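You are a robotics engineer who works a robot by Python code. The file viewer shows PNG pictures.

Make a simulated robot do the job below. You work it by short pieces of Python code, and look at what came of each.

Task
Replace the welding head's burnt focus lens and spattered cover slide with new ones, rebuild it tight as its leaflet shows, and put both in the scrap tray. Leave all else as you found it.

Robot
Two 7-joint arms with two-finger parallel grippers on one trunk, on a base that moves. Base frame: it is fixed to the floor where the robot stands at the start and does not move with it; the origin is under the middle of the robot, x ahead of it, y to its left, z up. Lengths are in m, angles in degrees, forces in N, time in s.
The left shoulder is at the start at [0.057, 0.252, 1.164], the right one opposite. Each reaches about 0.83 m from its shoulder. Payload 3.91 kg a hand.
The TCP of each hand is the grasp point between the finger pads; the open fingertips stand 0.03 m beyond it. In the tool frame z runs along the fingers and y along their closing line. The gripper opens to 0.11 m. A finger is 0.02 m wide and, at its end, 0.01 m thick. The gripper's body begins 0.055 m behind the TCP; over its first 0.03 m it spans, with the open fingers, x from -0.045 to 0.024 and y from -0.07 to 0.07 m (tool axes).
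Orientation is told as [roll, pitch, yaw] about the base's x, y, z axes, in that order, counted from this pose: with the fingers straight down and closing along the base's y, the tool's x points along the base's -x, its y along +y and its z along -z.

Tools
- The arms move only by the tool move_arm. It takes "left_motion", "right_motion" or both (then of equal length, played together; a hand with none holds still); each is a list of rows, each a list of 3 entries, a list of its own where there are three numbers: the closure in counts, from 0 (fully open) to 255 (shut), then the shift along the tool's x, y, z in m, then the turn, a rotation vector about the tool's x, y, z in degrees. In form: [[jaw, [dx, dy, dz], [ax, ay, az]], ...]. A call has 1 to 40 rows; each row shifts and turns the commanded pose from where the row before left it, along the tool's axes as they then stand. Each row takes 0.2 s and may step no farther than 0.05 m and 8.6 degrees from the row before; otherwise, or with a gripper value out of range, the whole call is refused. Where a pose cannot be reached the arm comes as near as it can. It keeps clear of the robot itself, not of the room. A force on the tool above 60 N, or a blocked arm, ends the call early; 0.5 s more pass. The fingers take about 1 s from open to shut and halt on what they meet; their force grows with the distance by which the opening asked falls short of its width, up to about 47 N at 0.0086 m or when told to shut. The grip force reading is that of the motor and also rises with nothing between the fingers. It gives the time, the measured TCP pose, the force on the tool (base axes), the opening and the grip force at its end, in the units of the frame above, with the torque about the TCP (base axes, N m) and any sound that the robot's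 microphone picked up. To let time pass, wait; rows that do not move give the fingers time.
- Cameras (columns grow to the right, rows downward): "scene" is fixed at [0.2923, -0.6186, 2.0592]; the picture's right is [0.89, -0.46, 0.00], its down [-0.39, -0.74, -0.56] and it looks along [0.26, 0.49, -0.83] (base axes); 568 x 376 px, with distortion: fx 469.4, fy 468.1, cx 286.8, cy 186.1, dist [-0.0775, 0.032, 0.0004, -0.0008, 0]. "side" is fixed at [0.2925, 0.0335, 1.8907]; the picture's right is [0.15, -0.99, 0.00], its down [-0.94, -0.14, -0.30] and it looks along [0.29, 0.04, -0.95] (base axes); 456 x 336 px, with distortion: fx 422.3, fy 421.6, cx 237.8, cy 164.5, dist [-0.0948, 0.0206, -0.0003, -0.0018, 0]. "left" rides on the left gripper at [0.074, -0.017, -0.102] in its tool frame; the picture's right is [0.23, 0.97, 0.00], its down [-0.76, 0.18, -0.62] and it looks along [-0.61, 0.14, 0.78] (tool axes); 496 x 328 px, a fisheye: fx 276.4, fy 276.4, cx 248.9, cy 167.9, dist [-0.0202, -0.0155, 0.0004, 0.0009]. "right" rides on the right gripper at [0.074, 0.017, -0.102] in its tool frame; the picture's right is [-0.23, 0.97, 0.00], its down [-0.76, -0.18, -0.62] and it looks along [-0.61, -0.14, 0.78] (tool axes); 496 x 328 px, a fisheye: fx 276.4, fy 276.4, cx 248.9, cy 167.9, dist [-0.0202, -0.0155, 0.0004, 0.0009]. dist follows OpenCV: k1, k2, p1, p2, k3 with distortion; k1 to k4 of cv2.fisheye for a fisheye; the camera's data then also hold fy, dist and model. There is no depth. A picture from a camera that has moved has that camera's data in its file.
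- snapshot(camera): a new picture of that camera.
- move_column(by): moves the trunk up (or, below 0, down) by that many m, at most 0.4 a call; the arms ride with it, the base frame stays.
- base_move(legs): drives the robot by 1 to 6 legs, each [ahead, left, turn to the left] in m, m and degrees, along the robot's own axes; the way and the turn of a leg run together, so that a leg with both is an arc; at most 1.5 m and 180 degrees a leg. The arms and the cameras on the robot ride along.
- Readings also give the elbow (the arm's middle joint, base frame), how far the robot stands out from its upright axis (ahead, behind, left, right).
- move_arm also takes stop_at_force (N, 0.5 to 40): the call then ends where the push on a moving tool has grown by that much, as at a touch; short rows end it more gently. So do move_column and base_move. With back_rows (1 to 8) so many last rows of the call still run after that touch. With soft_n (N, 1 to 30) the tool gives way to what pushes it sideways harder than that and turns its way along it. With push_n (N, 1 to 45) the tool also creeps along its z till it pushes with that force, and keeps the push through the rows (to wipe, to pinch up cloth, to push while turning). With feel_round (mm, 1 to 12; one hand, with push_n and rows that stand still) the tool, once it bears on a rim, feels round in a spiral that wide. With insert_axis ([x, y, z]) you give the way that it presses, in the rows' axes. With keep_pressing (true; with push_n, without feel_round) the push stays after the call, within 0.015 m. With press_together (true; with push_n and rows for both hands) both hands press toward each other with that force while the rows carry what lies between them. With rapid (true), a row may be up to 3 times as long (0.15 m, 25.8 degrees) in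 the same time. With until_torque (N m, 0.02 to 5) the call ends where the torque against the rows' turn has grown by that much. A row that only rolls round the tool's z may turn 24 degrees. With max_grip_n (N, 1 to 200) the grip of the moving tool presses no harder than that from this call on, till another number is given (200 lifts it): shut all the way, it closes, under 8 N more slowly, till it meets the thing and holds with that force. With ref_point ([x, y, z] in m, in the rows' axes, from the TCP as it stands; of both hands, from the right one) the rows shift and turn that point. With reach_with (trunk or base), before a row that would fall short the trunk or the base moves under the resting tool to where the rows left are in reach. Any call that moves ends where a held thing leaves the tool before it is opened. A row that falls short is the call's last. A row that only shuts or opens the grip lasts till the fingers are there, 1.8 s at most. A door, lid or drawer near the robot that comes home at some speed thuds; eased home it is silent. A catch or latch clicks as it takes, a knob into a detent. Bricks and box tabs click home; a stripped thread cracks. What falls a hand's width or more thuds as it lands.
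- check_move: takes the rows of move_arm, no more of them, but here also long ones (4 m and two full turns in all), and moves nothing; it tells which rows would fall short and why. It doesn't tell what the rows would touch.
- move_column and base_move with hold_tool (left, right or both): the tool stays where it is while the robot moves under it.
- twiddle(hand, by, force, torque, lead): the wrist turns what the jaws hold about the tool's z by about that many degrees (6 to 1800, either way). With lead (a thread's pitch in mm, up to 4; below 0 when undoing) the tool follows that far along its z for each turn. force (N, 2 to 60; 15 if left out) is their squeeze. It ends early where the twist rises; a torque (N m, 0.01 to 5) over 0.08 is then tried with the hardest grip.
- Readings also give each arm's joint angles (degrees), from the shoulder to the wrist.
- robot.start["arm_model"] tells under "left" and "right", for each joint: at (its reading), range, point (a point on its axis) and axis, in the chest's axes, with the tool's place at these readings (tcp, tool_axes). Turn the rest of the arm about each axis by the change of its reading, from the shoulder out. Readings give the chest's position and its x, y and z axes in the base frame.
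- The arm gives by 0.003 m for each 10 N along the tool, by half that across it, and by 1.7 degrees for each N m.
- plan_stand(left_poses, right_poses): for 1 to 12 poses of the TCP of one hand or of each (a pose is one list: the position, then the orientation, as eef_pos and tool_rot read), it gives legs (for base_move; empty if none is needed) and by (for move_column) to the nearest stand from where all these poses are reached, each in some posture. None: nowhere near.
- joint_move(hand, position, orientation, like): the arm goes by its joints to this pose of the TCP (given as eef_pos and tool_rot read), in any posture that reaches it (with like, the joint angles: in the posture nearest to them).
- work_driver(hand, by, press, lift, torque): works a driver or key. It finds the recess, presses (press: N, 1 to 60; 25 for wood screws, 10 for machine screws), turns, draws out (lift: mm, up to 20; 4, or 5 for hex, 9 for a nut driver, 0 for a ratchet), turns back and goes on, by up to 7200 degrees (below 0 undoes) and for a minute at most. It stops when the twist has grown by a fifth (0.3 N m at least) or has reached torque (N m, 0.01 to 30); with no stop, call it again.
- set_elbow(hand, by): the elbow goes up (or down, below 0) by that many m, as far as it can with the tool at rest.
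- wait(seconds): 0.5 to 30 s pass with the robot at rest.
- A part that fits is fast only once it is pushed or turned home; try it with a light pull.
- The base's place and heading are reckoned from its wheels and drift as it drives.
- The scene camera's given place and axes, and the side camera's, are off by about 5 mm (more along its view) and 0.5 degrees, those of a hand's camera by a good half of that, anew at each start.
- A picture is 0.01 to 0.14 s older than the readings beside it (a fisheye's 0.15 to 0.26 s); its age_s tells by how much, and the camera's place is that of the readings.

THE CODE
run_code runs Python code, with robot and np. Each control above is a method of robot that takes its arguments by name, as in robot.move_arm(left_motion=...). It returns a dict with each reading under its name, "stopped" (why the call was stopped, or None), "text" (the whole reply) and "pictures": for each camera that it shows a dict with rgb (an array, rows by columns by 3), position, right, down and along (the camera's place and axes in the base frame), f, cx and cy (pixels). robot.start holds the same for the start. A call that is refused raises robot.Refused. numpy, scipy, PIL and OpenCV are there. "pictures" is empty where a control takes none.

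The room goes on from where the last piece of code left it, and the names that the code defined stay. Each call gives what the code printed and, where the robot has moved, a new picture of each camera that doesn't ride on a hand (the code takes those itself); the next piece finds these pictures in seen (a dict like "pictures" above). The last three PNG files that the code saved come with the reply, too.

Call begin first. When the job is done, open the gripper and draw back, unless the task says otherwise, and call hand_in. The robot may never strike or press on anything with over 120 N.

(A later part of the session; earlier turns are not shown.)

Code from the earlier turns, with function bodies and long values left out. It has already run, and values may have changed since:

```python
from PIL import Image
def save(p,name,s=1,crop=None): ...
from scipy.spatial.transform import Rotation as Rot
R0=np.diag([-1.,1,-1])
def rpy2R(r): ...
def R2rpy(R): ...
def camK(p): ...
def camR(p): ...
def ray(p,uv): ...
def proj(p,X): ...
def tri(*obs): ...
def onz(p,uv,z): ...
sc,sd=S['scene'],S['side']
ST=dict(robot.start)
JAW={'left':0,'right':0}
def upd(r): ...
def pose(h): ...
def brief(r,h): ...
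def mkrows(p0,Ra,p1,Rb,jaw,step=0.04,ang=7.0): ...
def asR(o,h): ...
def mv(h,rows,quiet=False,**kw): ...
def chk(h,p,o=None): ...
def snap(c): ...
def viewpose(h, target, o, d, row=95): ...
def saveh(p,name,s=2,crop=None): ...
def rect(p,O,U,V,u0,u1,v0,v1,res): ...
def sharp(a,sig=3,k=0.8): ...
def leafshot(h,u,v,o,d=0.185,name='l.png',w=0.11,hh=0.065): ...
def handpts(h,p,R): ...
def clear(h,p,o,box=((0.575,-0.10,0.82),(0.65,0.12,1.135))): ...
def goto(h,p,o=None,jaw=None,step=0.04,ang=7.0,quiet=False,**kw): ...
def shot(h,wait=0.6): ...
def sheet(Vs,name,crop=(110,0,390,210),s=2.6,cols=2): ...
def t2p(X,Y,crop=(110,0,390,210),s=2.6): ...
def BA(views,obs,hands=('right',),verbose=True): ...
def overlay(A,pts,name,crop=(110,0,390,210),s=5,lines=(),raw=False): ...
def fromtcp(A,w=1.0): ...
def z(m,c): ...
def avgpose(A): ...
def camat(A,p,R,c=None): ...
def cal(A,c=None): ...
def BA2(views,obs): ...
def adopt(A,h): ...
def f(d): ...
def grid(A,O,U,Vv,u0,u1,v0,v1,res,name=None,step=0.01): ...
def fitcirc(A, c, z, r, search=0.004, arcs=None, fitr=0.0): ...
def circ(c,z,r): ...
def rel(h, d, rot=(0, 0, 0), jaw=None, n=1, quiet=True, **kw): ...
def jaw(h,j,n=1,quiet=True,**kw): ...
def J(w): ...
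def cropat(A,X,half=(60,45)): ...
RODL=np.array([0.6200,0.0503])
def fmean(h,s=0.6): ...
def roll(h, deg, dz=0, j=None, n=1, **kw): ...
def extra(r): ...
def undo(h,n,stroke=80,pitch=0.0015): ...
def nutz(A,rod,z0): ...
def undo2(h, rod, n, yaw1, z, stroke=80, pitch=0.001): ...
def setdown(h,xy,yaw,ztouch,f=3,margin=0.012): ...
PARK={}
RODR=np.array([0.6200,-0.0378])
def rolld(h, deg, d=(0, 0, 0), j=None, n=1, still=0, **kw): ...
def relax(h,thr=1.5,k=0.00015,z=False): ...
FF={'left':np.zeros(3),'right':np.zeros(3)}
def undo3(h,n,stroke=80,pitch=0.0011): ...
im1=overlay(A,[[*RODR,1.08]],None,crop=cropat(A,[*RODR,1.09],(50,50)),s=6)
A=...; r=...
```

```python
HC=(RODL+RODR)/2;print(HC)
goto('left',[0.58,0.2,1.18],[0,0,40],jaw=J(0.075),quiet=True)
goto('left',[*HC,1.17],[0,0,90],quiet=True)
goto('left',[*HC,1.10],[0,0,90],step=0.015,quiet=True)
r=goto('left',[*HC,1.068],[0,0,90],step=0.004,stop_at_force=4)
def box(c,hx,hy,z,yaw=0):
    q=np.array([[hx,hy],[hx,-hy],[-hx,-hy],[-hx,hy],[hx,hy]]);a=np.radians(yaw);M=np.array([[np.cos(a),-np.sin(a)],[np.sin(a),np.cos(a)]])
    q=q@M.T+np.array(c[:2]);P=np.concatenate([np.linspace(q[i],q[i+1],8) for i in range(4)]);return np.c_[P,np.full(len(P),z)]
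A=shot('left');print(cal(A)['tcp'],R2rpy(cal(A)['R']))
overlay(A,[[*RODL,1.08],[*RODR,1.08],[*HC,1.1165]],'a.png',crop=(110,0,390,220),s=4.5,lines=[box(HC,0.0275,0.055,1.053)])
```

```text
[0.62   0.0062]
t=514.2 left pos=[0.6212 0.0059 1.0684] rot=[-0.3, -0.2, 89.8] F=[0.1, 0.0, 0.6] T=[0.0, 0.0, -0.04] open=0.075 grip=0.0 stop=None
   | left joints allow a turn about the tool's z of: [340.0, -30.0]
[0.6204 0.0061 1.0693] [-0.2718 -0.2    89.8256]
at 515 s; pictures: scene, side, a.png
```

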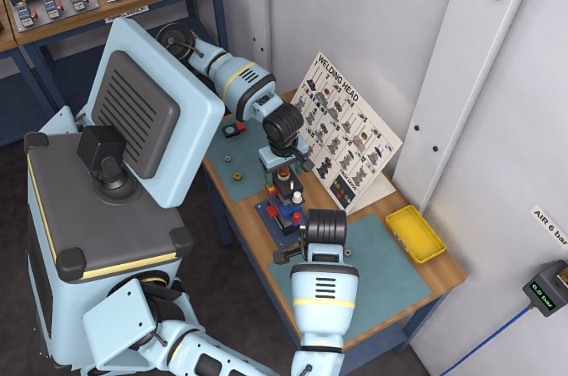

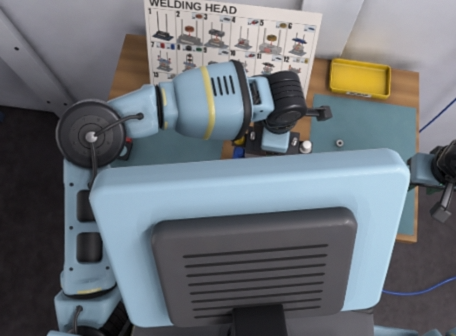

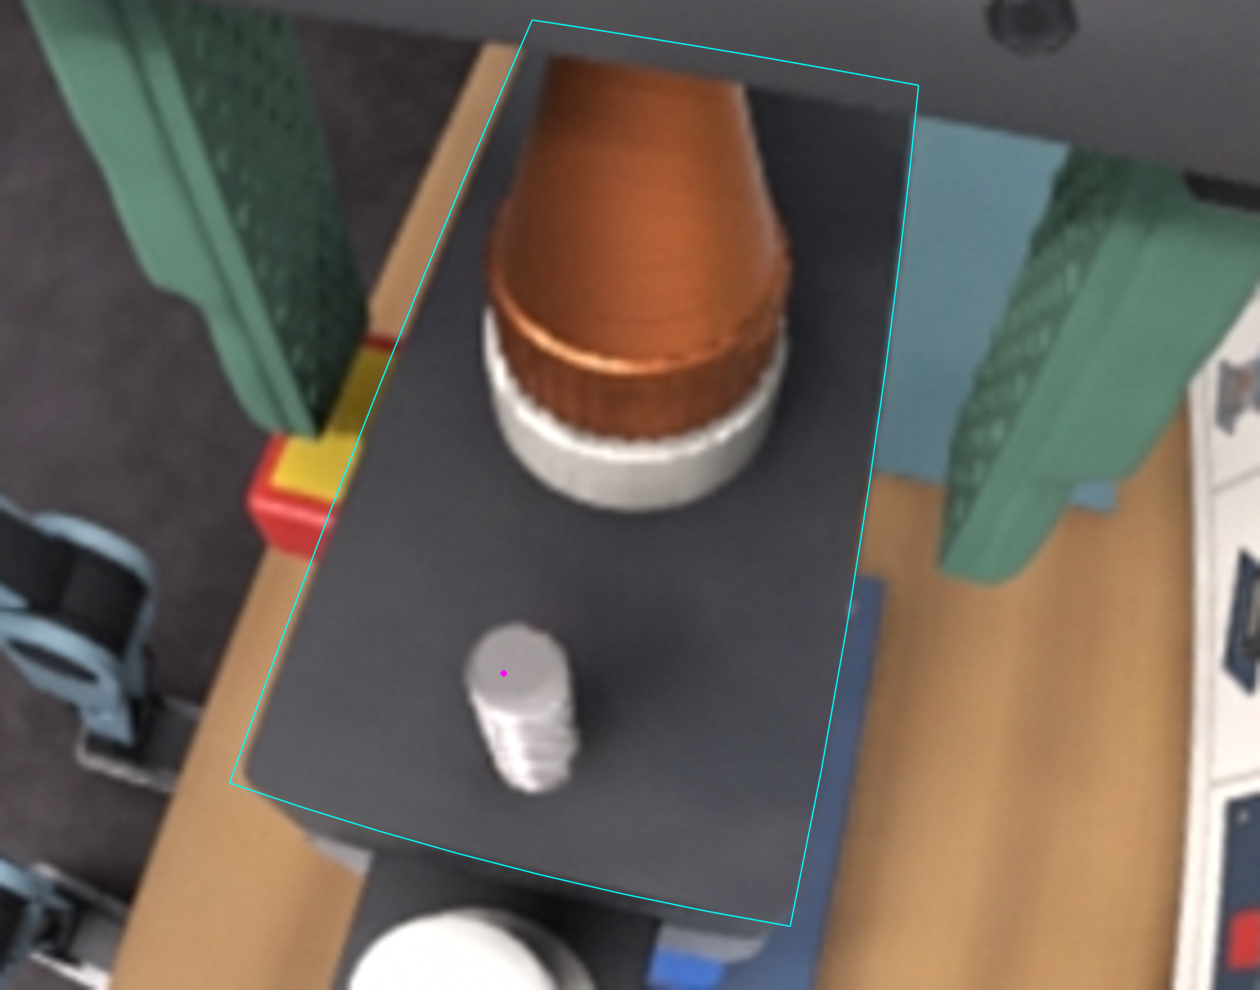

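```python
jaw('left',255,max_grip_n=200,quiet=False)
print(relax('left'));print(relax('left'))
TP0=shot('left');print(cal(TP0)['tcp'],R2rpy(cal(TP0)['R']))
for dz in(0.004,0.012,0.015,0.015):
    r=rel('left',[0,0,dz],n=int(dz/0.002),stop_at_force=15);F,T,d=relax('left');print(ST['left_eef_pos'],ST['left_tool_rot'],F,T,ST['left_opening'],extra(r))
    if r['stopped']:break
A=shot('left');saveh(A,'a.png',4,(110,0,390,220))
```

```text
t=515.9 left pos=[0.6207 0.0061 1.0687] rot=[-0.4, -0.2, 89.9] F=[0.0, -0.3, 0.7] T=[0.03, -0.01, 0.02] open=0.0555 grip=46.6 stop=None
   | left joints allow a turn about the tool's z of: [340.0, -30.0]
(array([0.5, 1. , 0.1]), array([-0.03,  0.  ,  0.  ]), array([0., 0., 0.]))
(array([-1.2,  0.3,  0.2]), array([ 0.02,  0.02, -0.05]), array([0., 0., 0.]))
[0.62   0.0062 1.0694] [-0.351  -0.196  89.8729]
[0.6198, 0.0062, 1.07] [-0.4, -0.2, 89.9] [ 0.   0.  -5.6] [ 0.04  0.04 -0.03] 0.0555 []
[0.6212, 0.0068, 1.085] [-0.4, -0.2, 89.9] [ 0.3  0.1 -5.4] [0.02 0.   0.  ] 0.0555 []
[0.6209, 0.0065, 1.1] [-0.4, -0.2, 89.9] [ 0.5 -0.7 -4.7] [-0.01  0.03 -0.04] 0.0555 []
[0.6208, 0.0069, 1.1144] [-0.4, -0.2, 89.9] [ 0.2  0.4 -5.5] [ 0.02  0.03 -0.02] 0.0555 []
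at 526 s; pictures: scene, side, a.png
```

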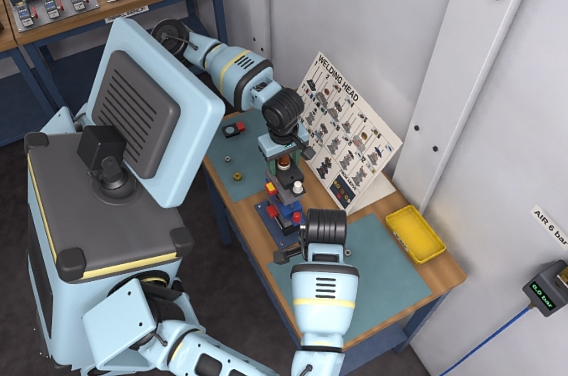

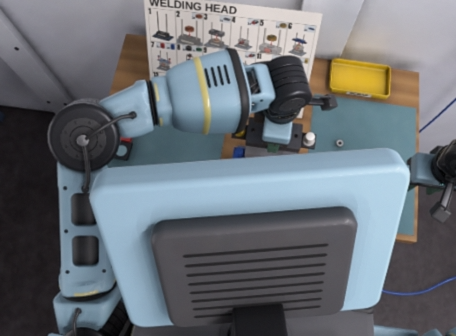

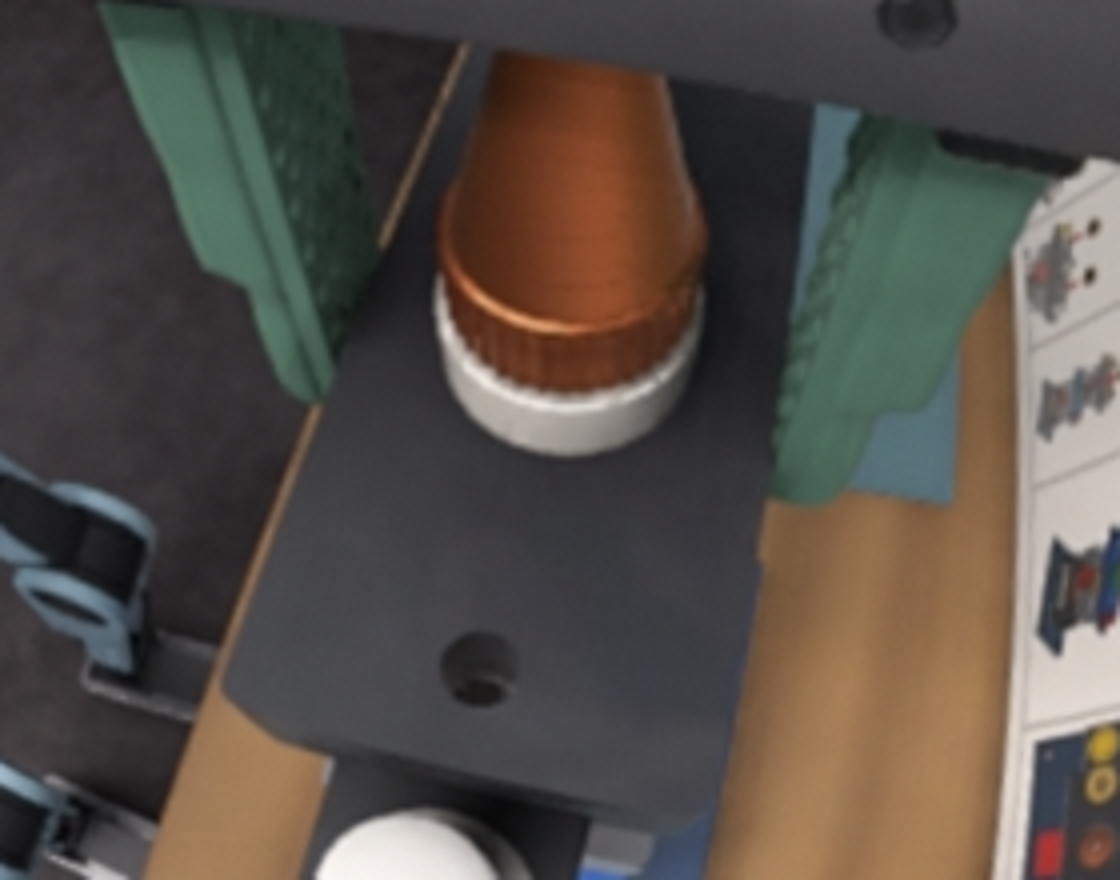

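```python
TP1=A;print(cal(TP1)['tcp'])
r=rel('left',[0,0,0.012],n=6,stop_at_force=12,quiet=False)
TP2=shot('left');print(cal(TP2)['tcp'])
if not r['stopped']:
    rel('left',[0,0,0.03],n=3)
    goto('left',[0.655,0.255,1.15],[0,0,90],step=0.025,quiet=True)
    print(fmean('left'),ST['left_opening'])
    chk('left',[0.66,0.255,0.86],[0,0,90])
    A=shot('left');saveh(A,'a.png',2.5)
```

```text
[0.6202 0.0069 1.1144]
t=527.7 left pos=[0.621  0.0061 1.1269] rot=[-0.4, -0.2, 89.9] F=[0.1, 0.3, -6.0] T=[0.02, -0.02, 0.0] open=0.0555 grip=47.1 stop=None
   | left joints allow a turn about the tool's z of: [340.0, -30.0]
[0.6205 0.0064 1.1264]
(array([ 0. , -0.3, -5.2]), array([0.04, 0.02, 0.01])) 0.0555
CHK left [0.66, 0.255, 0.86] every row is in reach
at 533 s; pictures: scene, side, a.png
```

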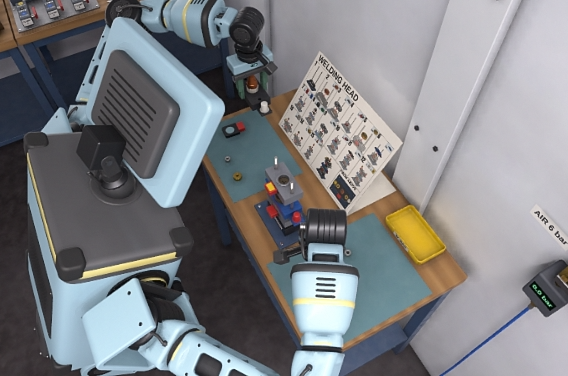

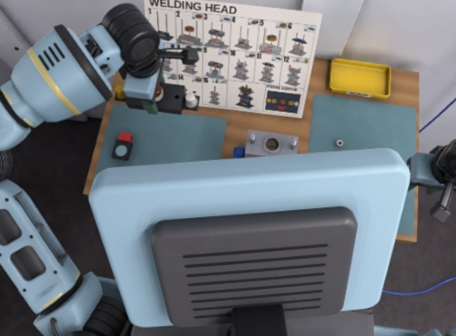

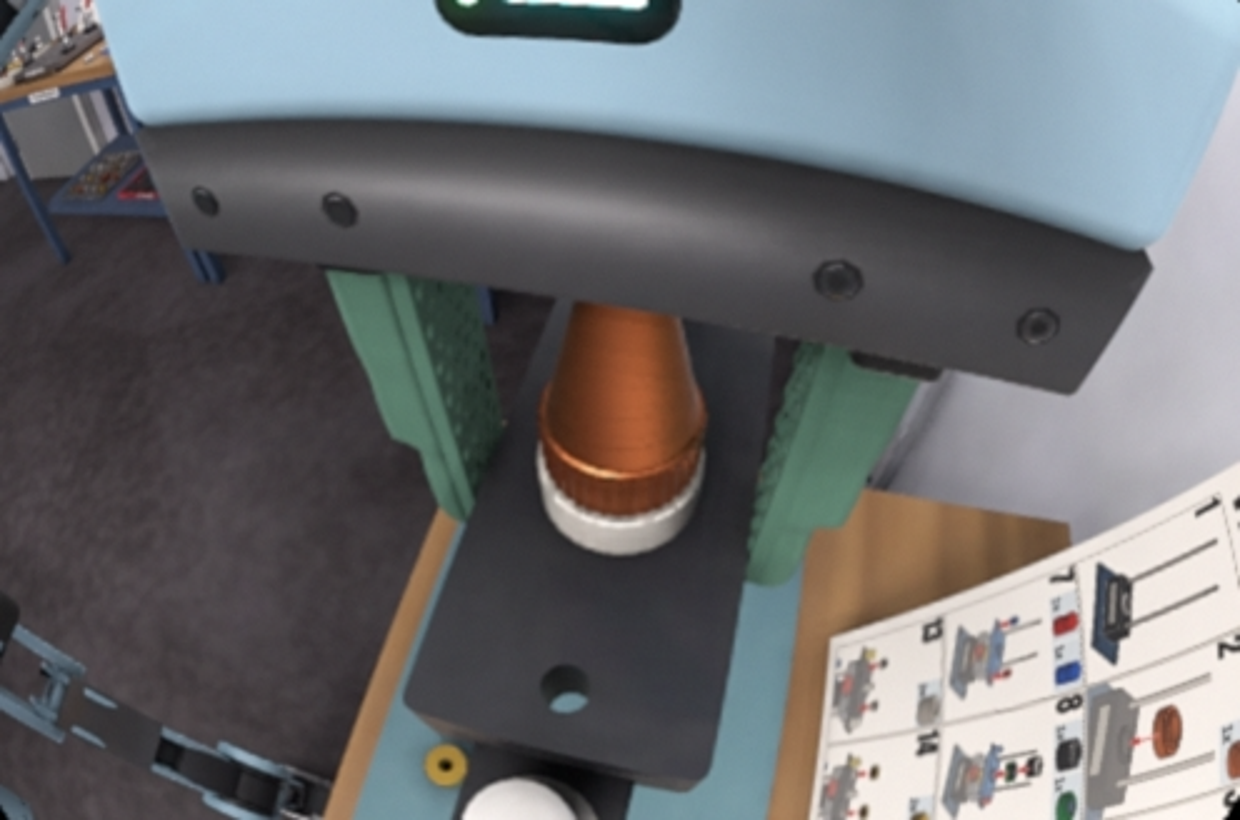

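```python
r=setdown('left',(0.66,0.245),90,0.860,f=6,margin=0.009)
F,T=fmean('left');print(F,T)
for i in range(4):
    if F[2]>-1:break
    rel('left',[0,0,-0.0008]);F,T=fmean('left');print(F,T)
TP3=shot('left');PARK['top']=(cal(TP3)['tcp'].copy(),90);print(PARK['top'],R2rpy(cal(TP3)['R']))
jaw('left',J(0.075));TP4=shot('left')
rel('left',[0,0,0.09],n=6)
A=shot('left')
sheet([TP0,TP3,TP4,A],'a.png')
```

```text
t=538.5 left pos=[0.6572 0.2467 0.8606] rot=[0.0, -0.3, 90.3] F=[-1.2, 0.5, -5.2] T=[-0.05, 0.01, -0.02] open=0.0555 grip=47.0 stop=stopped in row 10 (left hand): the force on the tool changed by as much as was asked; the commanded pose now lies on the row's line, as far along as the tool got
   | left joints allow a turn about the tool's z of: [310.0, -30.0]
   | stopped in row 10 (left hand): the force on the tool changed by as much as was asked; the commanded pose now lies on the row's line, as far along as the tool got
[-0.9  0.1 -4.9] [-0.03  0.01  0.03]
[-0.1  0.3 -4.4] [-0.09 -0.02  0.03]
[-0.1  2.   0.7] [ 0.21 -0.14  0.04]
(array([0.6572, 0.2468, 0.8614]), 90) [-0.291  -0.2134 90.4963]
at 545 s; pictures: scene, side, a.png
```

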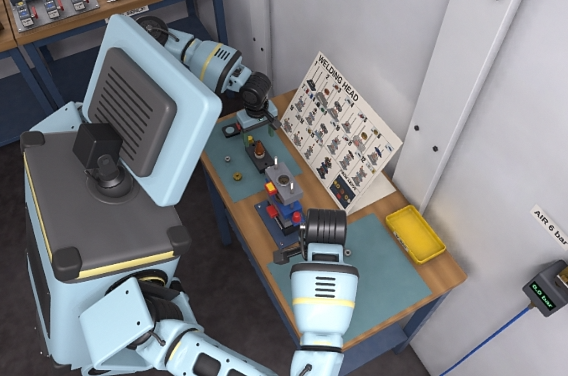

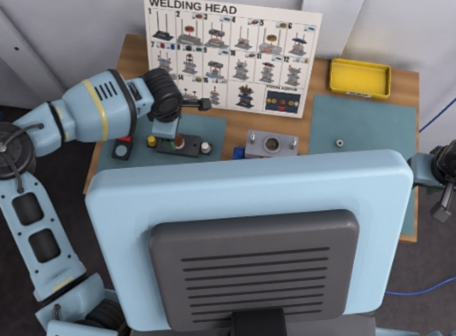

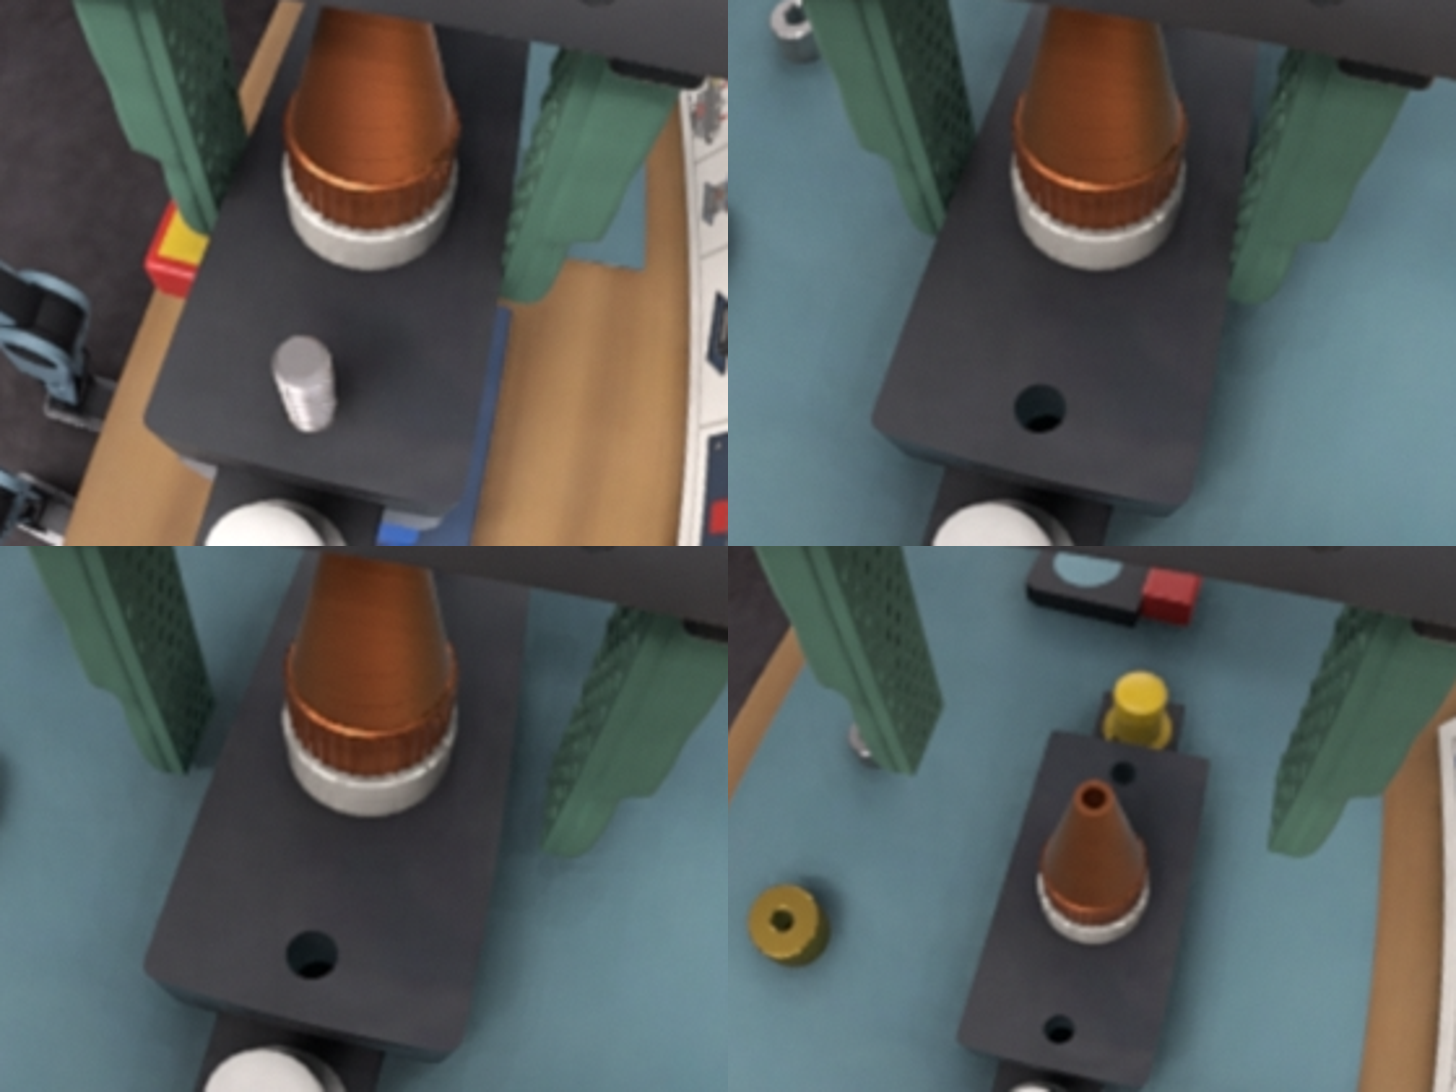

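```python
goto('left',[0.65,0.26,1.02],[0,0,90],quiet=True)
goto('left',[0.62,0.39,1.0],[0,0,0],jaw=J(0.07),quiet=True)
goto('left',[0.625,0.395,0.90],[0,0,0],step=0.02,quiet=True)
NS0=shot('left');grid(NS0,[0,0,0.834],[0,-1,0],[1,0,0],-0.45,-0.33,0.56,0.69,0.00015,'a.png')
goto('left',[0.56,0.32,1.12],[0,0,0],quiet=True)
goto('right',[0.58,-0.1,1.16],[0,0,0],jaw=J(0.06),quiet=True)
goto('right',[0.59,0.006,1.125],[0,0,0],quiet=True)
H0=shot('right');grid(H0,[0,0,1.030],[0,-1,0],[1,0,0],-0.08,0.07,0.55,0.67,0.00015,'b.png')
```

```text
at 556 s; pictures: scene, side, a.png, b.png
```

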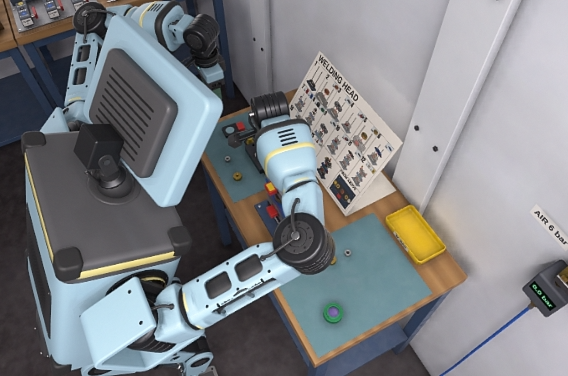

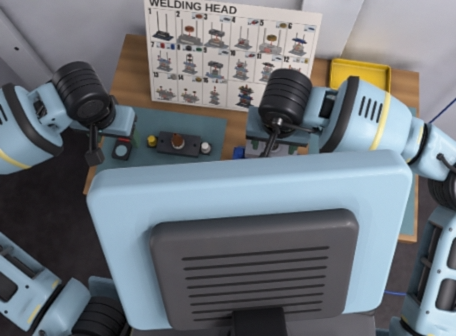

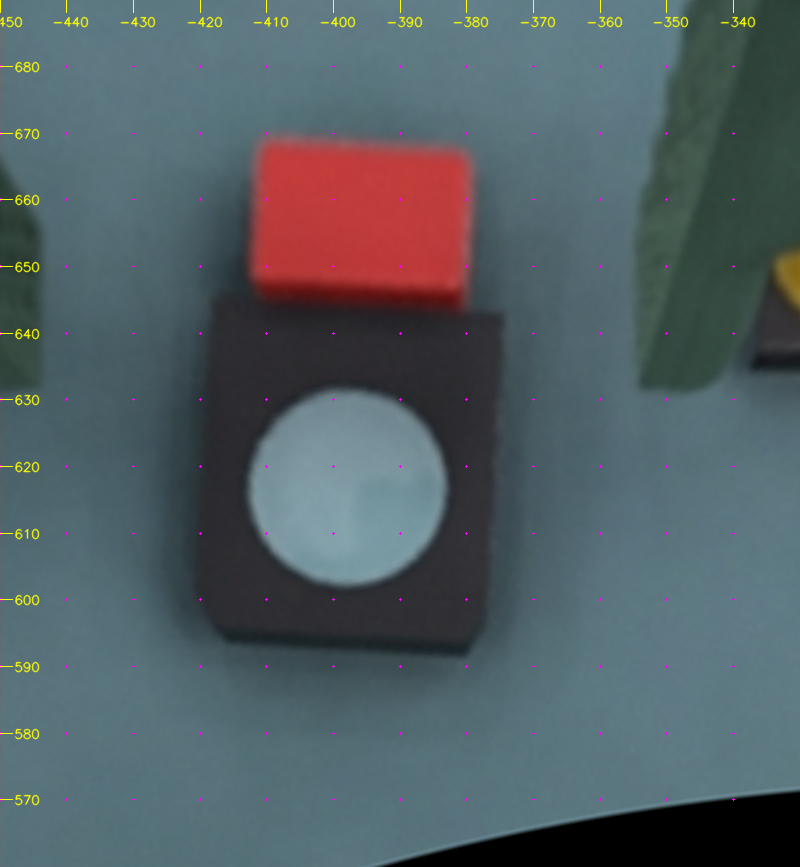

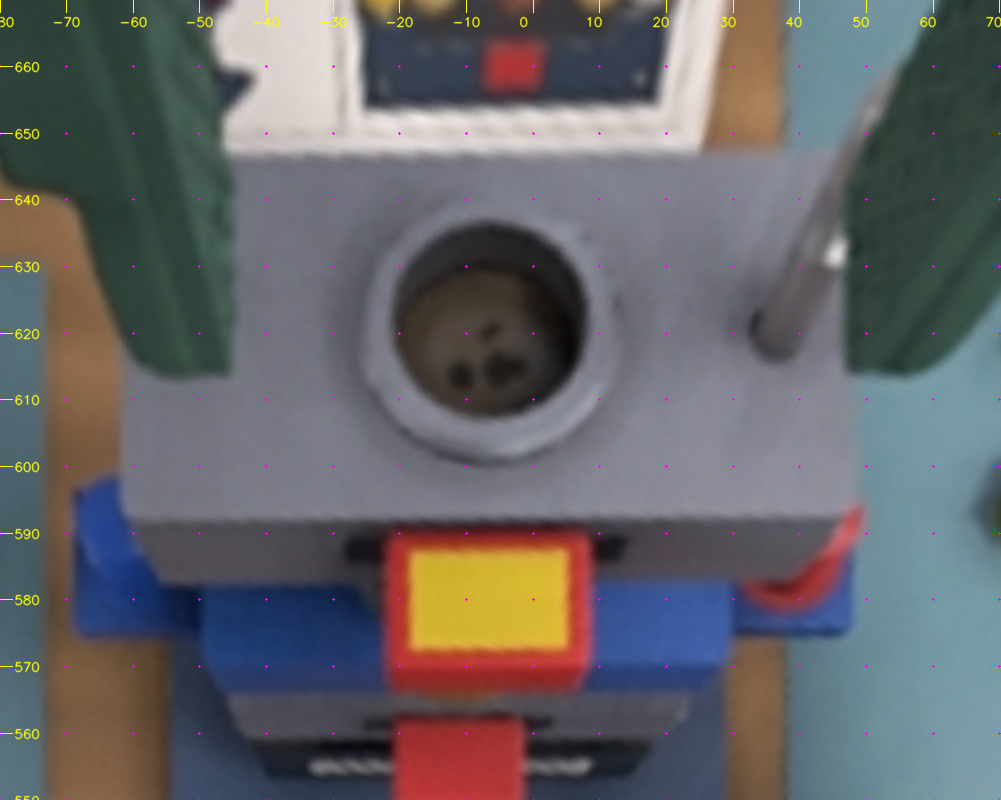

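```python
goto('right',[0.579,0.0065,1.08],[0,0,0],jaw=J(0.046),step=0.015,quiet=True)
goto('right',[0.579,0.0065,1.062],[0,0,0],step=0.01,quiet=True)
r=goto('right',[0.579,0.0065,1.0445],[0,0,0],step=0.003,stop_at_force=4)
A=shot('right');print(cal(A)['tcp'])
if not r['stopped']:
    jaw('right',255,max_grip_n=200,quiet=False);print(relax('right'))
    OS0=shot('right');print(cal(OS0)['tcp'],R2rpy(cal(OS0)['R']))
    for dx in(0.002,0.002,0.002,0.004,0.01):
        r=rel('right',[-dx,0,0],n=int(dx/0.002),stop_at_force=22);F,T=fmean('right');print(ST['right_eef_pos'],F,T,ST['right_opening'],extra(r))
        if r['stopped']:break
    OS1=shot('right');sheet([OS0,OS1],'a.png')
```

```text
t=560.6 right pos=[0.5775 0.0062 1.0404] rot=[-0.2, 0.0, -0.1] F=[0.6, 0.1, -0.5] T=[0.0, -0.02, 0.01] open=0.0464 grip=0.1 stop=None
   | right joints allow a turn about the tool's z of: [300.0, -70.0]
[0.5777 0.007  1.0412]
t=561.8 right pos=[0.5773 0.0065 1.0404] rot=[-0.2, 0.0, -0.1] F=[1.1, -0.1, 0.1] T=[0.0, -0.01, -0.01] open=0.0308 grip=47.1 stop=None
   | right joints allow a turn about the tool's z of: [300.0, -70.0]
(array([-0.6,  0.5, -0.2]), array([-0.03, -0.01,  0.03]), array([0., 0., 0.]))
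[0.5777 0.0071 1.0412] [-0.1594 -0.0542 -0.1471]
[0.576, 0.0065, 1.0424] [ 0.7 -0.1  0. ] [0.01 0.03 0.02] 0.0308 []
[0.5732, 0.0059, 1.0424] [ 0.6  0.  -0.5] [-0.01  0.05 -0.01] 0.0308 []
[0.5718, 0.0069, 1.0425] [0.2 1.3 2.3] [-0.03 -0.06  0.02] 0.0308 []
[0.5675, 0.0075, 1.0427] [ 0.1  0.6 -0.3] [-0.02 -0.01  0.02] 0.0308 []
[0.557, 0.0074, 1.0422] [ 0.3 -0.4  0.4] [0.04 0.02 0.03] 0.0308 []
at 570 s; pictures: scene, side, a.png
```

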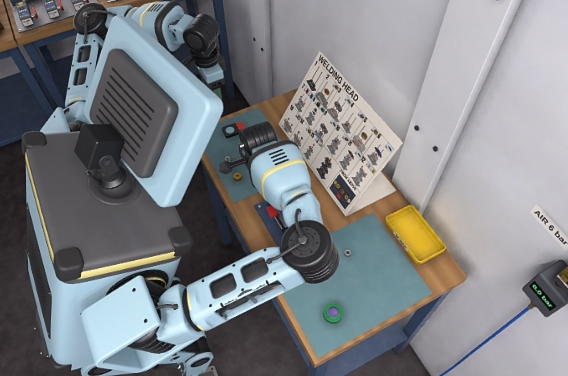

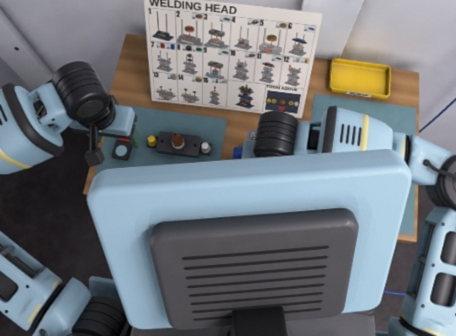

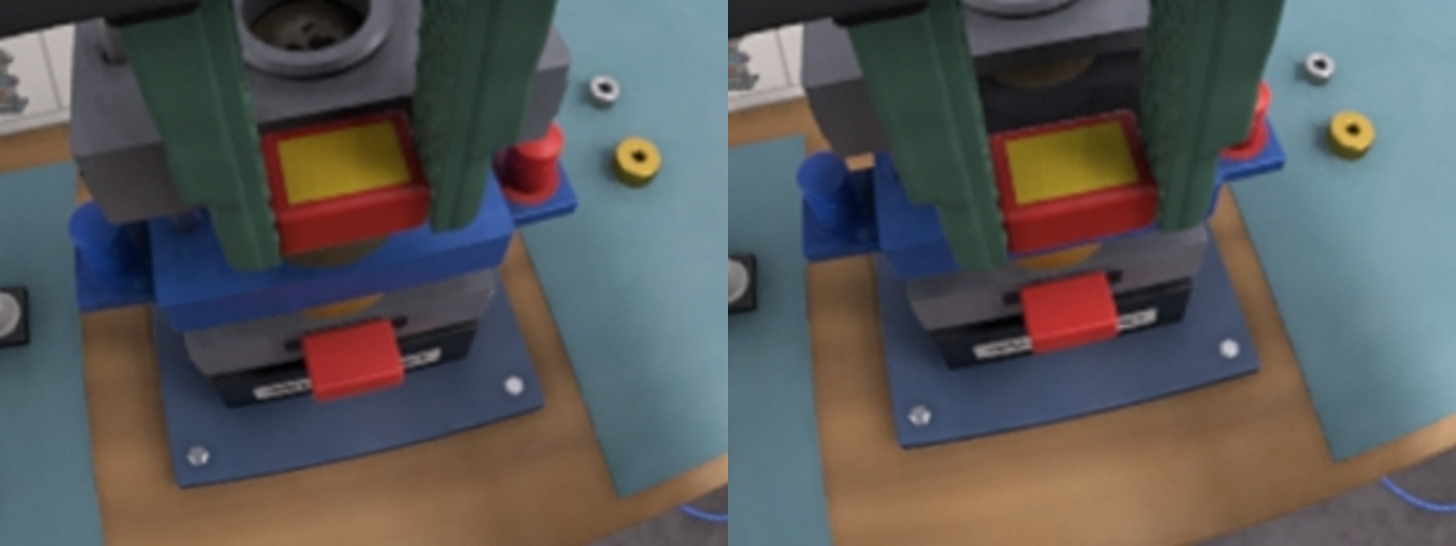

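```python
r=rel('right',[-0.026,0,0],n=10,stop_at_force=10,quiet=False)
OS2=shot('right');print(cal(OS2)['tcp'])
r=rel('right',[-0.018,0,0],n=6,stop_at_force=10,quiet=False)
OS3=shot('right');print(cal(OS3)['tcp'])
sheet([OS2,OS3],'a.png')
for nm,ob in {'FL':[(sd,(329.5,91)),(sc,(386,219))],'FR':[(sd,(389.5,96)),(sc,(418,262))],'BR':[(sd,(390,66)),(sc,(445,248))],'BL':[(sd,(332.5,59.5)),(sc,(411,205.5))]}.items(): print(nm,tri(*ob))
```

```text
t=572.7 right pos=[0.5316 0.0078 1.0428] rot=[-0.3, -0.1, -0.2] F=[0.6, 0.2, 0.2] T=[-0.01, 0.05, 0.0] open=0.0308 grip=47.0 stop=None
   | right joints allow a turn about the tool's z of: [290.0, -80.0]
[0.532  0.0078 1.043 ]
t=574.8 right pos=[0.5131 0.0071 1.0443] rot=[-0.3, -0.1, -0.2] F=[0.0, 1.0, 0.6] T=[-0.01, 0.02, 0.0] open=0.0308 grip=47.1 stop=None
   | right joints allow a turn about the tool's z of: [280.0, -90.0]
[0.514  0.0069 1.0444]
FL (array([ 0.8743, -0.1389,  0.8381]), [array([ 0.2, -2.4]), array([-1.7,  1.5])])
FR (array([ 0.8713, -0.3027,  0.8557]), [array([ 0.1, -1. ]), array([-0.7,  0.6])])
BR (array([ 0.9691, -0.3029,  0.8515]), [array([ 0.1, -0.9]), array([-0.6,  0.6])])
BL (array([ 0.9675, -0.1384,  0.8474]), [array([ 0.1, -1.4]), array([-0.9,  0.9])])
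at 575 s; pictures: scene, side, a.png
```

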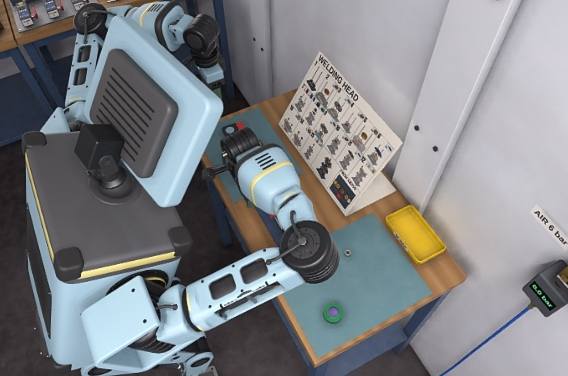

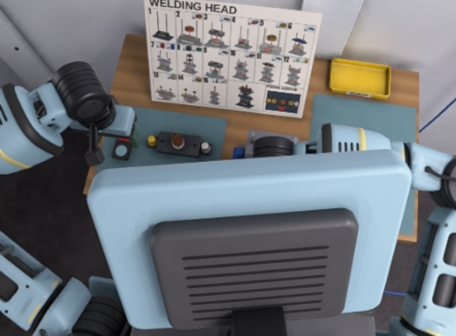

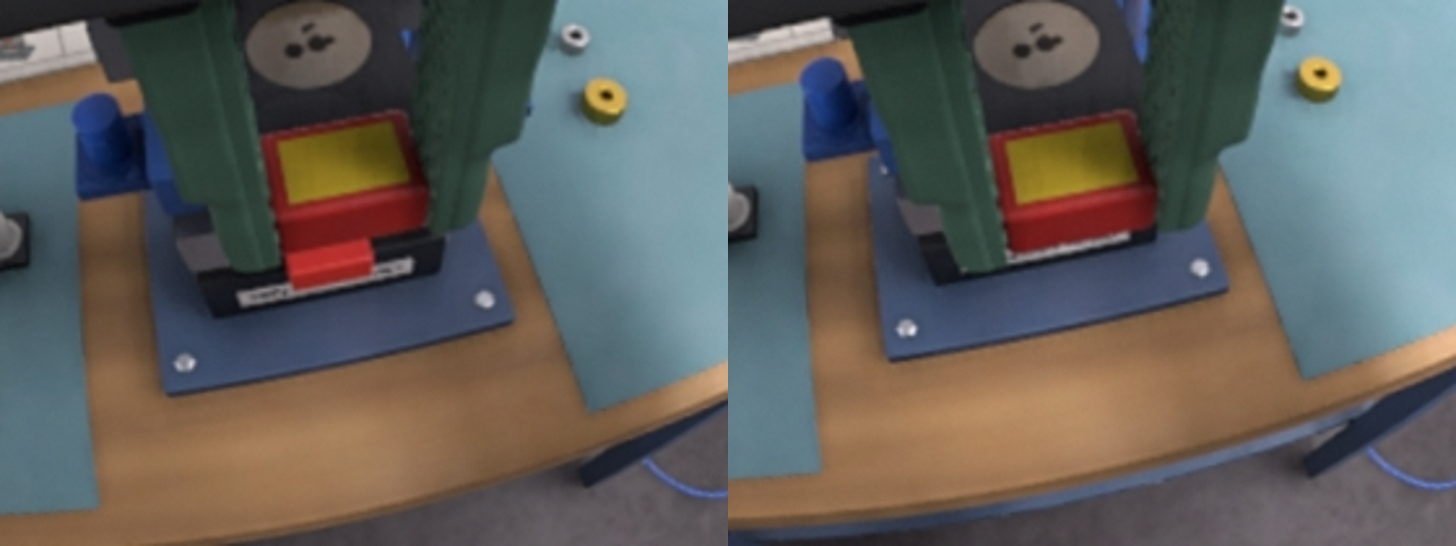

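```python
goto('right',[0.50,-0.10,1.08],[0,0,0],quiet=True)
goto('right',[0.52,-0.23,1.08],[0,0,0],quiet=True)
goto('right',[0.70,-0.24,1.02],[0,-10,0],quiet=True)
for o in ([0,0,0],[0,-15,0],[0,-25,0],[0,-35,0]):
    chk('right',[0.90,-0.22,0.865],o)
    print(robot.plan_stand(right_poses=[[0.90,-0.22,0.865,*o]])['text'])
A=shot('right');TR0=A;grid(A,[0,0,0.845],[0,-1,0],[1,0,0],0.08,0.36,0.80,1.02,0.0003,'a.png',step=0.02)
```

```text
CHK right [0.9, -0.22, 0.865] right hand would fall short: row 5, 6 (row 5: joint 7 at its end (1 is at the shoulder); short by 0.028 m and 1.0 degrees; no clear posture reaches the last pose from here; it does with the base 0.1 m ahead and 0.0 to the left and the trunk moved by -0.15; with reach_with the robot looks for a place from which the rows are in reach)
legs: [[0.225, 0.0, 0.0]]
by: 0.0
CHK right [0.9, -0.22, 0.865] right hand would fall short: row 6 (row 6: joint 7 at its end (1 is at the shoulder); short by 0.027 m and 1.0 degrees; the last pose is in reach with the trunk moved by -0.05 m; with reach_with the robot looks for a place from which the rows are in reach)
legs: [[0.15, 0.0, 0.0]]
by: 0.0
CHK right [0.9, -0.22, 0.865] every row is in reach
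legs: [[0.15, 0.0, 0.0]]
by: 0.0
CHK right [0.9, -0.22, 0.865] every row is in reach
legs: [[0.075, 0.0, 0.0]]
by: -0.1
at 580 s; pictures: scene, side, a.png
```

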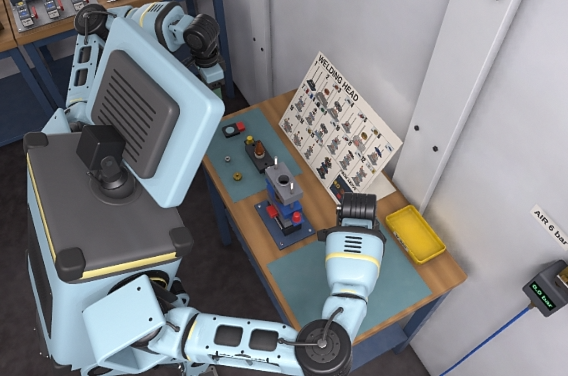

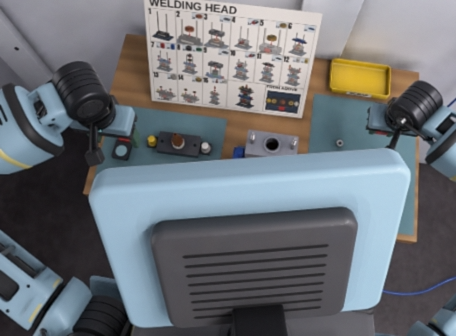

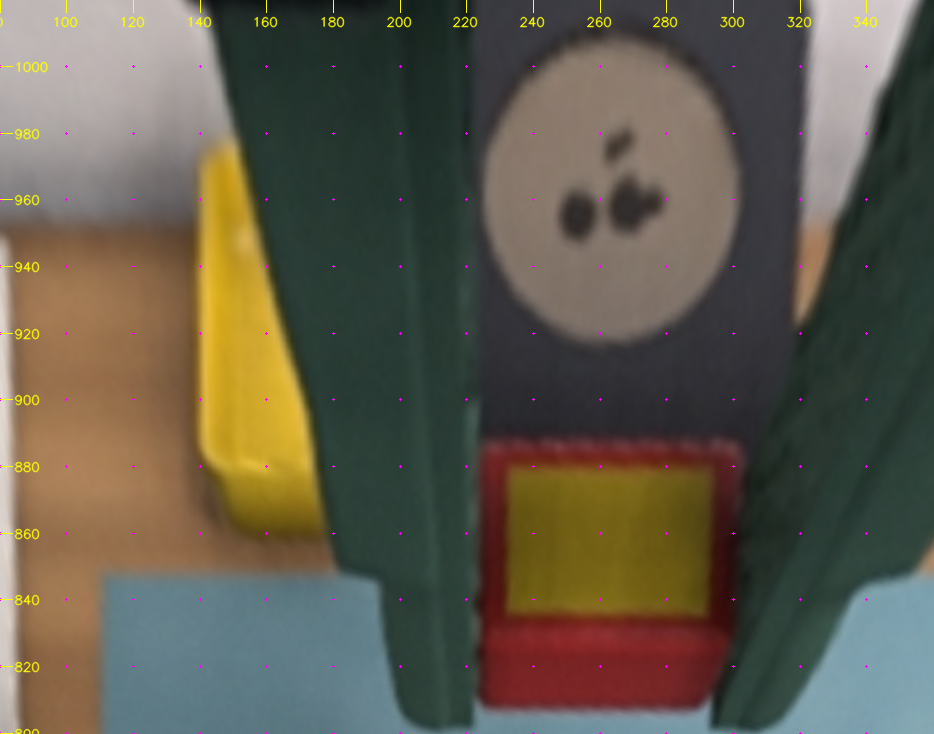

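```python
def Ro(pitch,yaw): return Rot.from_euler('y',pitch,degrees=True).as_matrix()@Rot.from_euler('z',yaw,degrees=True).as_matrix()@R0
goto('right',[0.76,-0.23,0.99],Ro(-20,-90),quiet=True)
for pt in(-20,-25,-30,-35): chk('right',[0.919,-0.228,0.865],Ro(pt,-90))
```

```text
CHK right [0.919, -0.228, 0.865] right hand would fall short: row 5 (row 5: the arm is stretched; short by 0.03 m and 0.0 degrees; the last pose is in reach with the trunk moved by -0.1 m; with reach_with the robot looks for a place from which the rows are in reach)
CHK right [0.919, -0.228, 0.865] right hand would fall short: row 5 (row 5: the arm is stretched; short by 0.016 m and 0.0 degrees; the last pose is in reach with the trunk moved by -0.05 m; with reach_with the robot looks for a place from which the rows are in reach)
CHK right [0.919, -0.228, 0.865] every row is in reach
CHK right [0.919, -0.228, 0.865] every row is in reach
at 583 s; pictures: scene, side
```

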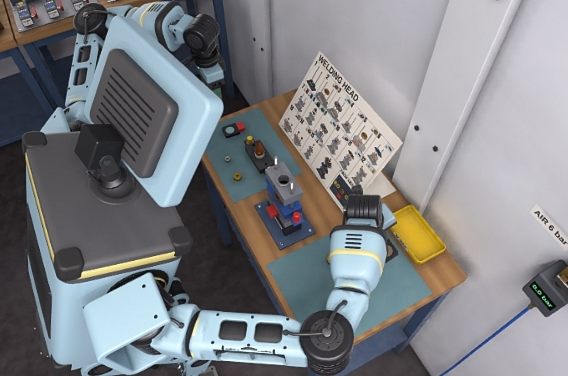

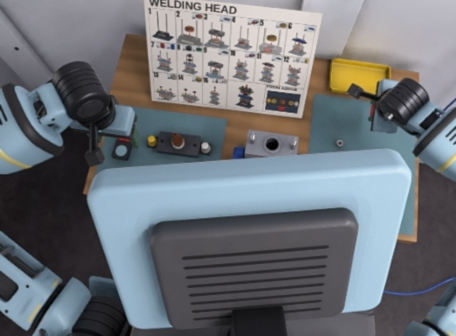

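```python
r=upd(robot.move_column(by=-0.12,hold_tool='both'));brief(r,'right');brief(r,'left');print(r['chest position'],r['robot x, y, heading'],r['right_elbow'])
for pt in(-10,-15,-20,-25): chk('right',[0.92,-0.228,0.862],Ro(pt,-90));chk('right',[0.92,-0.228,0.92],Ro(pt,-90))
```

```text
t=585.4 right pos=[ 0.7597 -0.2299  0.9917] rot=[20.3, 0.1, -89.6] F=[0.5, -0.8, 0.2] T=[-0.02, -0.01, -0.01] open=0.0308 grip=47.2 stop=None
t=585.4 left pos=[0.5587 0.3202 1.1221] rot=[0.0, 0.0, -0.1] F=[-0.7, 0.3, -0.4] T=[-0.01, -0.01, -0.03] open=0.0695 grip=0.1 stop=None
[0.2044, 0.0001, 1.0552] [0.1367, -0.0004, 0.1] [0.4836, -0.4486, 1.1184]
CHK right [0.92, -0.228, 0.862] right hand would fall short: row 5 (row 5: the arm is stretched; short by 0.027 m and 1.0 degrees; no clear posture reaches the last pose from here; it does with the base 0.1 m ahead and 0.0 to the left; it does with the tool turned by [0.0, -30.0, 0.0] degrees about the base axes; with reach_with the robot looks for a place from which the rows are in reach)
CHK right [0.92, -0.228, 0.92] right hand would fall short: row 4 (row 4: the arm is stretched; short by 0.026 m and 1.0 degrees; no clear posture reaches the last pose from here; it does with the base 0.1 m ahead and 0.0 to the left; it does with the tool turned by [0.0, -30.0, 0.0] degrees about the base axes; with reach_with the robot looks for a place from which the rows are in reach)
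CHK right [0.92, -0.228, 0.862] right hand would fall short: row 5 (row 5: the arm is stretched; short by 0.01 m and 0.0 degrees; the last pose is in reach with the trunk moved by -0.05 m; with reach_with the robot looks for a place from which the rows are in reach)
CHK right [0.92, -0.228, 0.92] right hand would fall short: row 4 (row 4: the arm is stretched; short by 0.011 m and 0.0 degrees; no clear posture reaches the last pose from here; it does with the base 0.1 m ahead and 0.0 to the left; it does with the tool turned by [21.0, -21.0, 5.0] degrees about the base axes; with reach_with the robot looks for a place from which the rows are in reach)
CHK right [0.92, -0.228, 0.862] every row is in reach
CHK right [0.92, -0.228, 0.92] every row is in reach
CHK right [0.92, -0.228, 0.862] every row is in reach
CHK right [0.92, -0.228, 0.92] every row is in reach
at 585 s; pictures: scene, side
```

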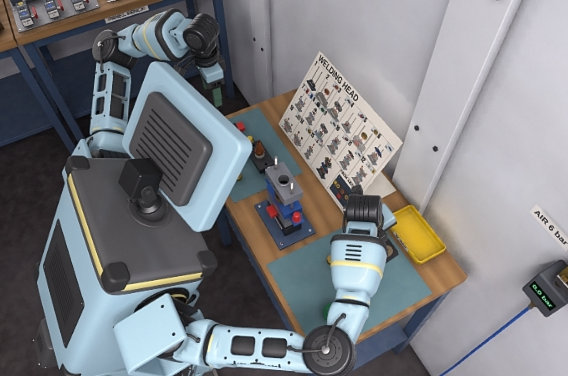

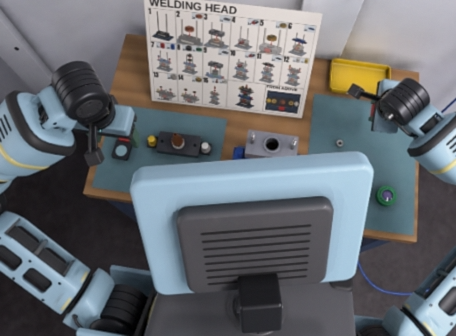

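```python
RT=Ro(-22,-90)
r=goto('right',[0.915,-0.226,0.915],RT,step=0.025)
A=shot('right');print(cal(A)['tcp'])
overlay(A,[],'a.png',crop=(60,0,440,230),s=3.5,lines=[box([0.927,-0.222],0.047,0.083,0.845)])
```

```text
t=587.3 right pos=[ 0.9141 -0.2252  0.912 ] rot=[21.5, 0.3, -89.7] F=[-0.6, -1.1, 0.0] T=[0.01, 0.01, -0.02] open=0.0308 grip=47.1 stop=None
   | right joints allow a turn about the tool's z of: [240.0, -100.0]
[ 0.9129 -0.2265  0.9125]
at 588 s; pictures: scene, side, a.png
```

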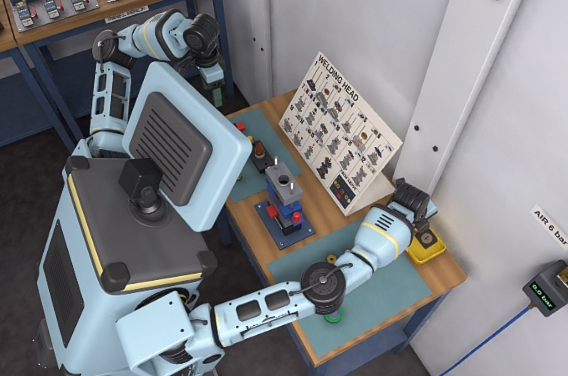

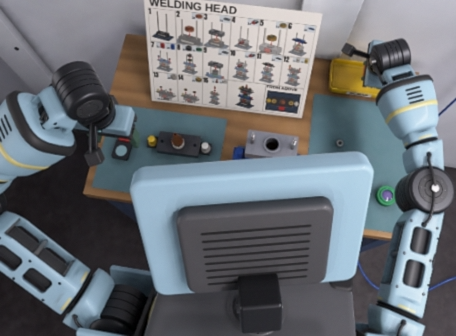

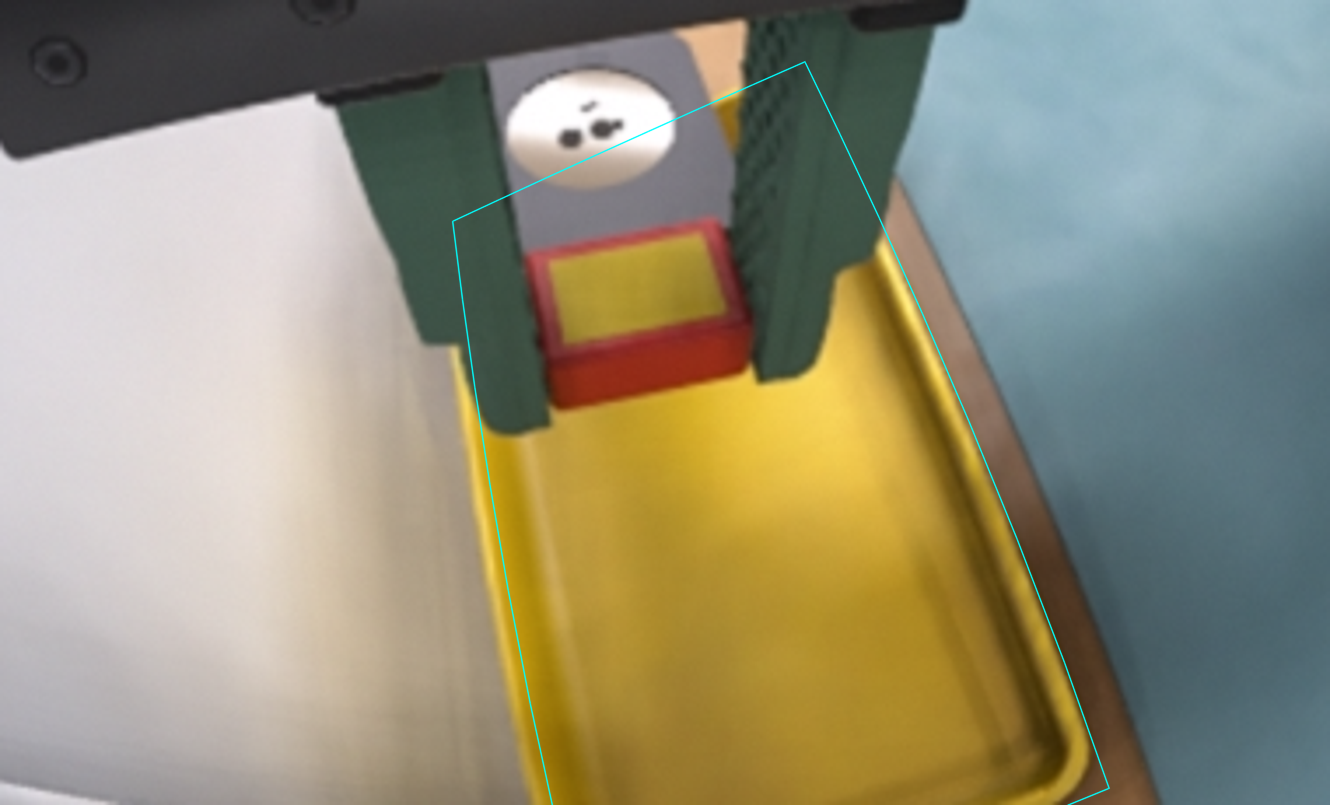

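```python
goto('right',[0.922,-0.222,0.885],RT,step=0.01,quiet=True)
r=rel('right',[0,0,-0.034],n=17,stop_at_force=2.5,quiet=False)
A=shot('right');print(cal(A)['tcp'])
r=jaw('right',J(0.042),n=3,quiet=False)
rel('right',[-0.008,0,0.05],n=5)
A2=shot('right');sheet([A,A2],'a.png',crop=(60,0,440,230),s=1.95)
```

```text
t=592.4 right pos=[ 0.9233 -0.222   0.8611] rot=[21.9, -0.1, -89.9] F=[0.0, 0.4, 0.0] T=[-0.01, 0.01, 0.01] open=0.0308 grip=47.8 stop=stopped in row 15 (right hand): the force on the tool changed by as much as was asked; the commanded pose now lies on the row's line, as far along as the tool got
   | right joints allow a turn about the tool's z of: [240.0, -100.0]
   | stopped in row 15 (right hand): the force on the tool changed by as much as was asked; the commanded pose now lies on the row's line, as far along as the tool got
[ 0.9232 -0.2223  0.8618]
t=593.9 right pos=[ 0.9227 -0.2223  0.8639] rot=[21.8, -0.1, -89.9] F=[-0.3, 0.2, 3.4] T=[0.0, 0.08, 0.02] open=0.0415 grip=0.0 stop=None
   | right joints allow a turn about the tool's z of: [240.0, -100.0]
at 596 s; pictures: scene, side, a.png
```

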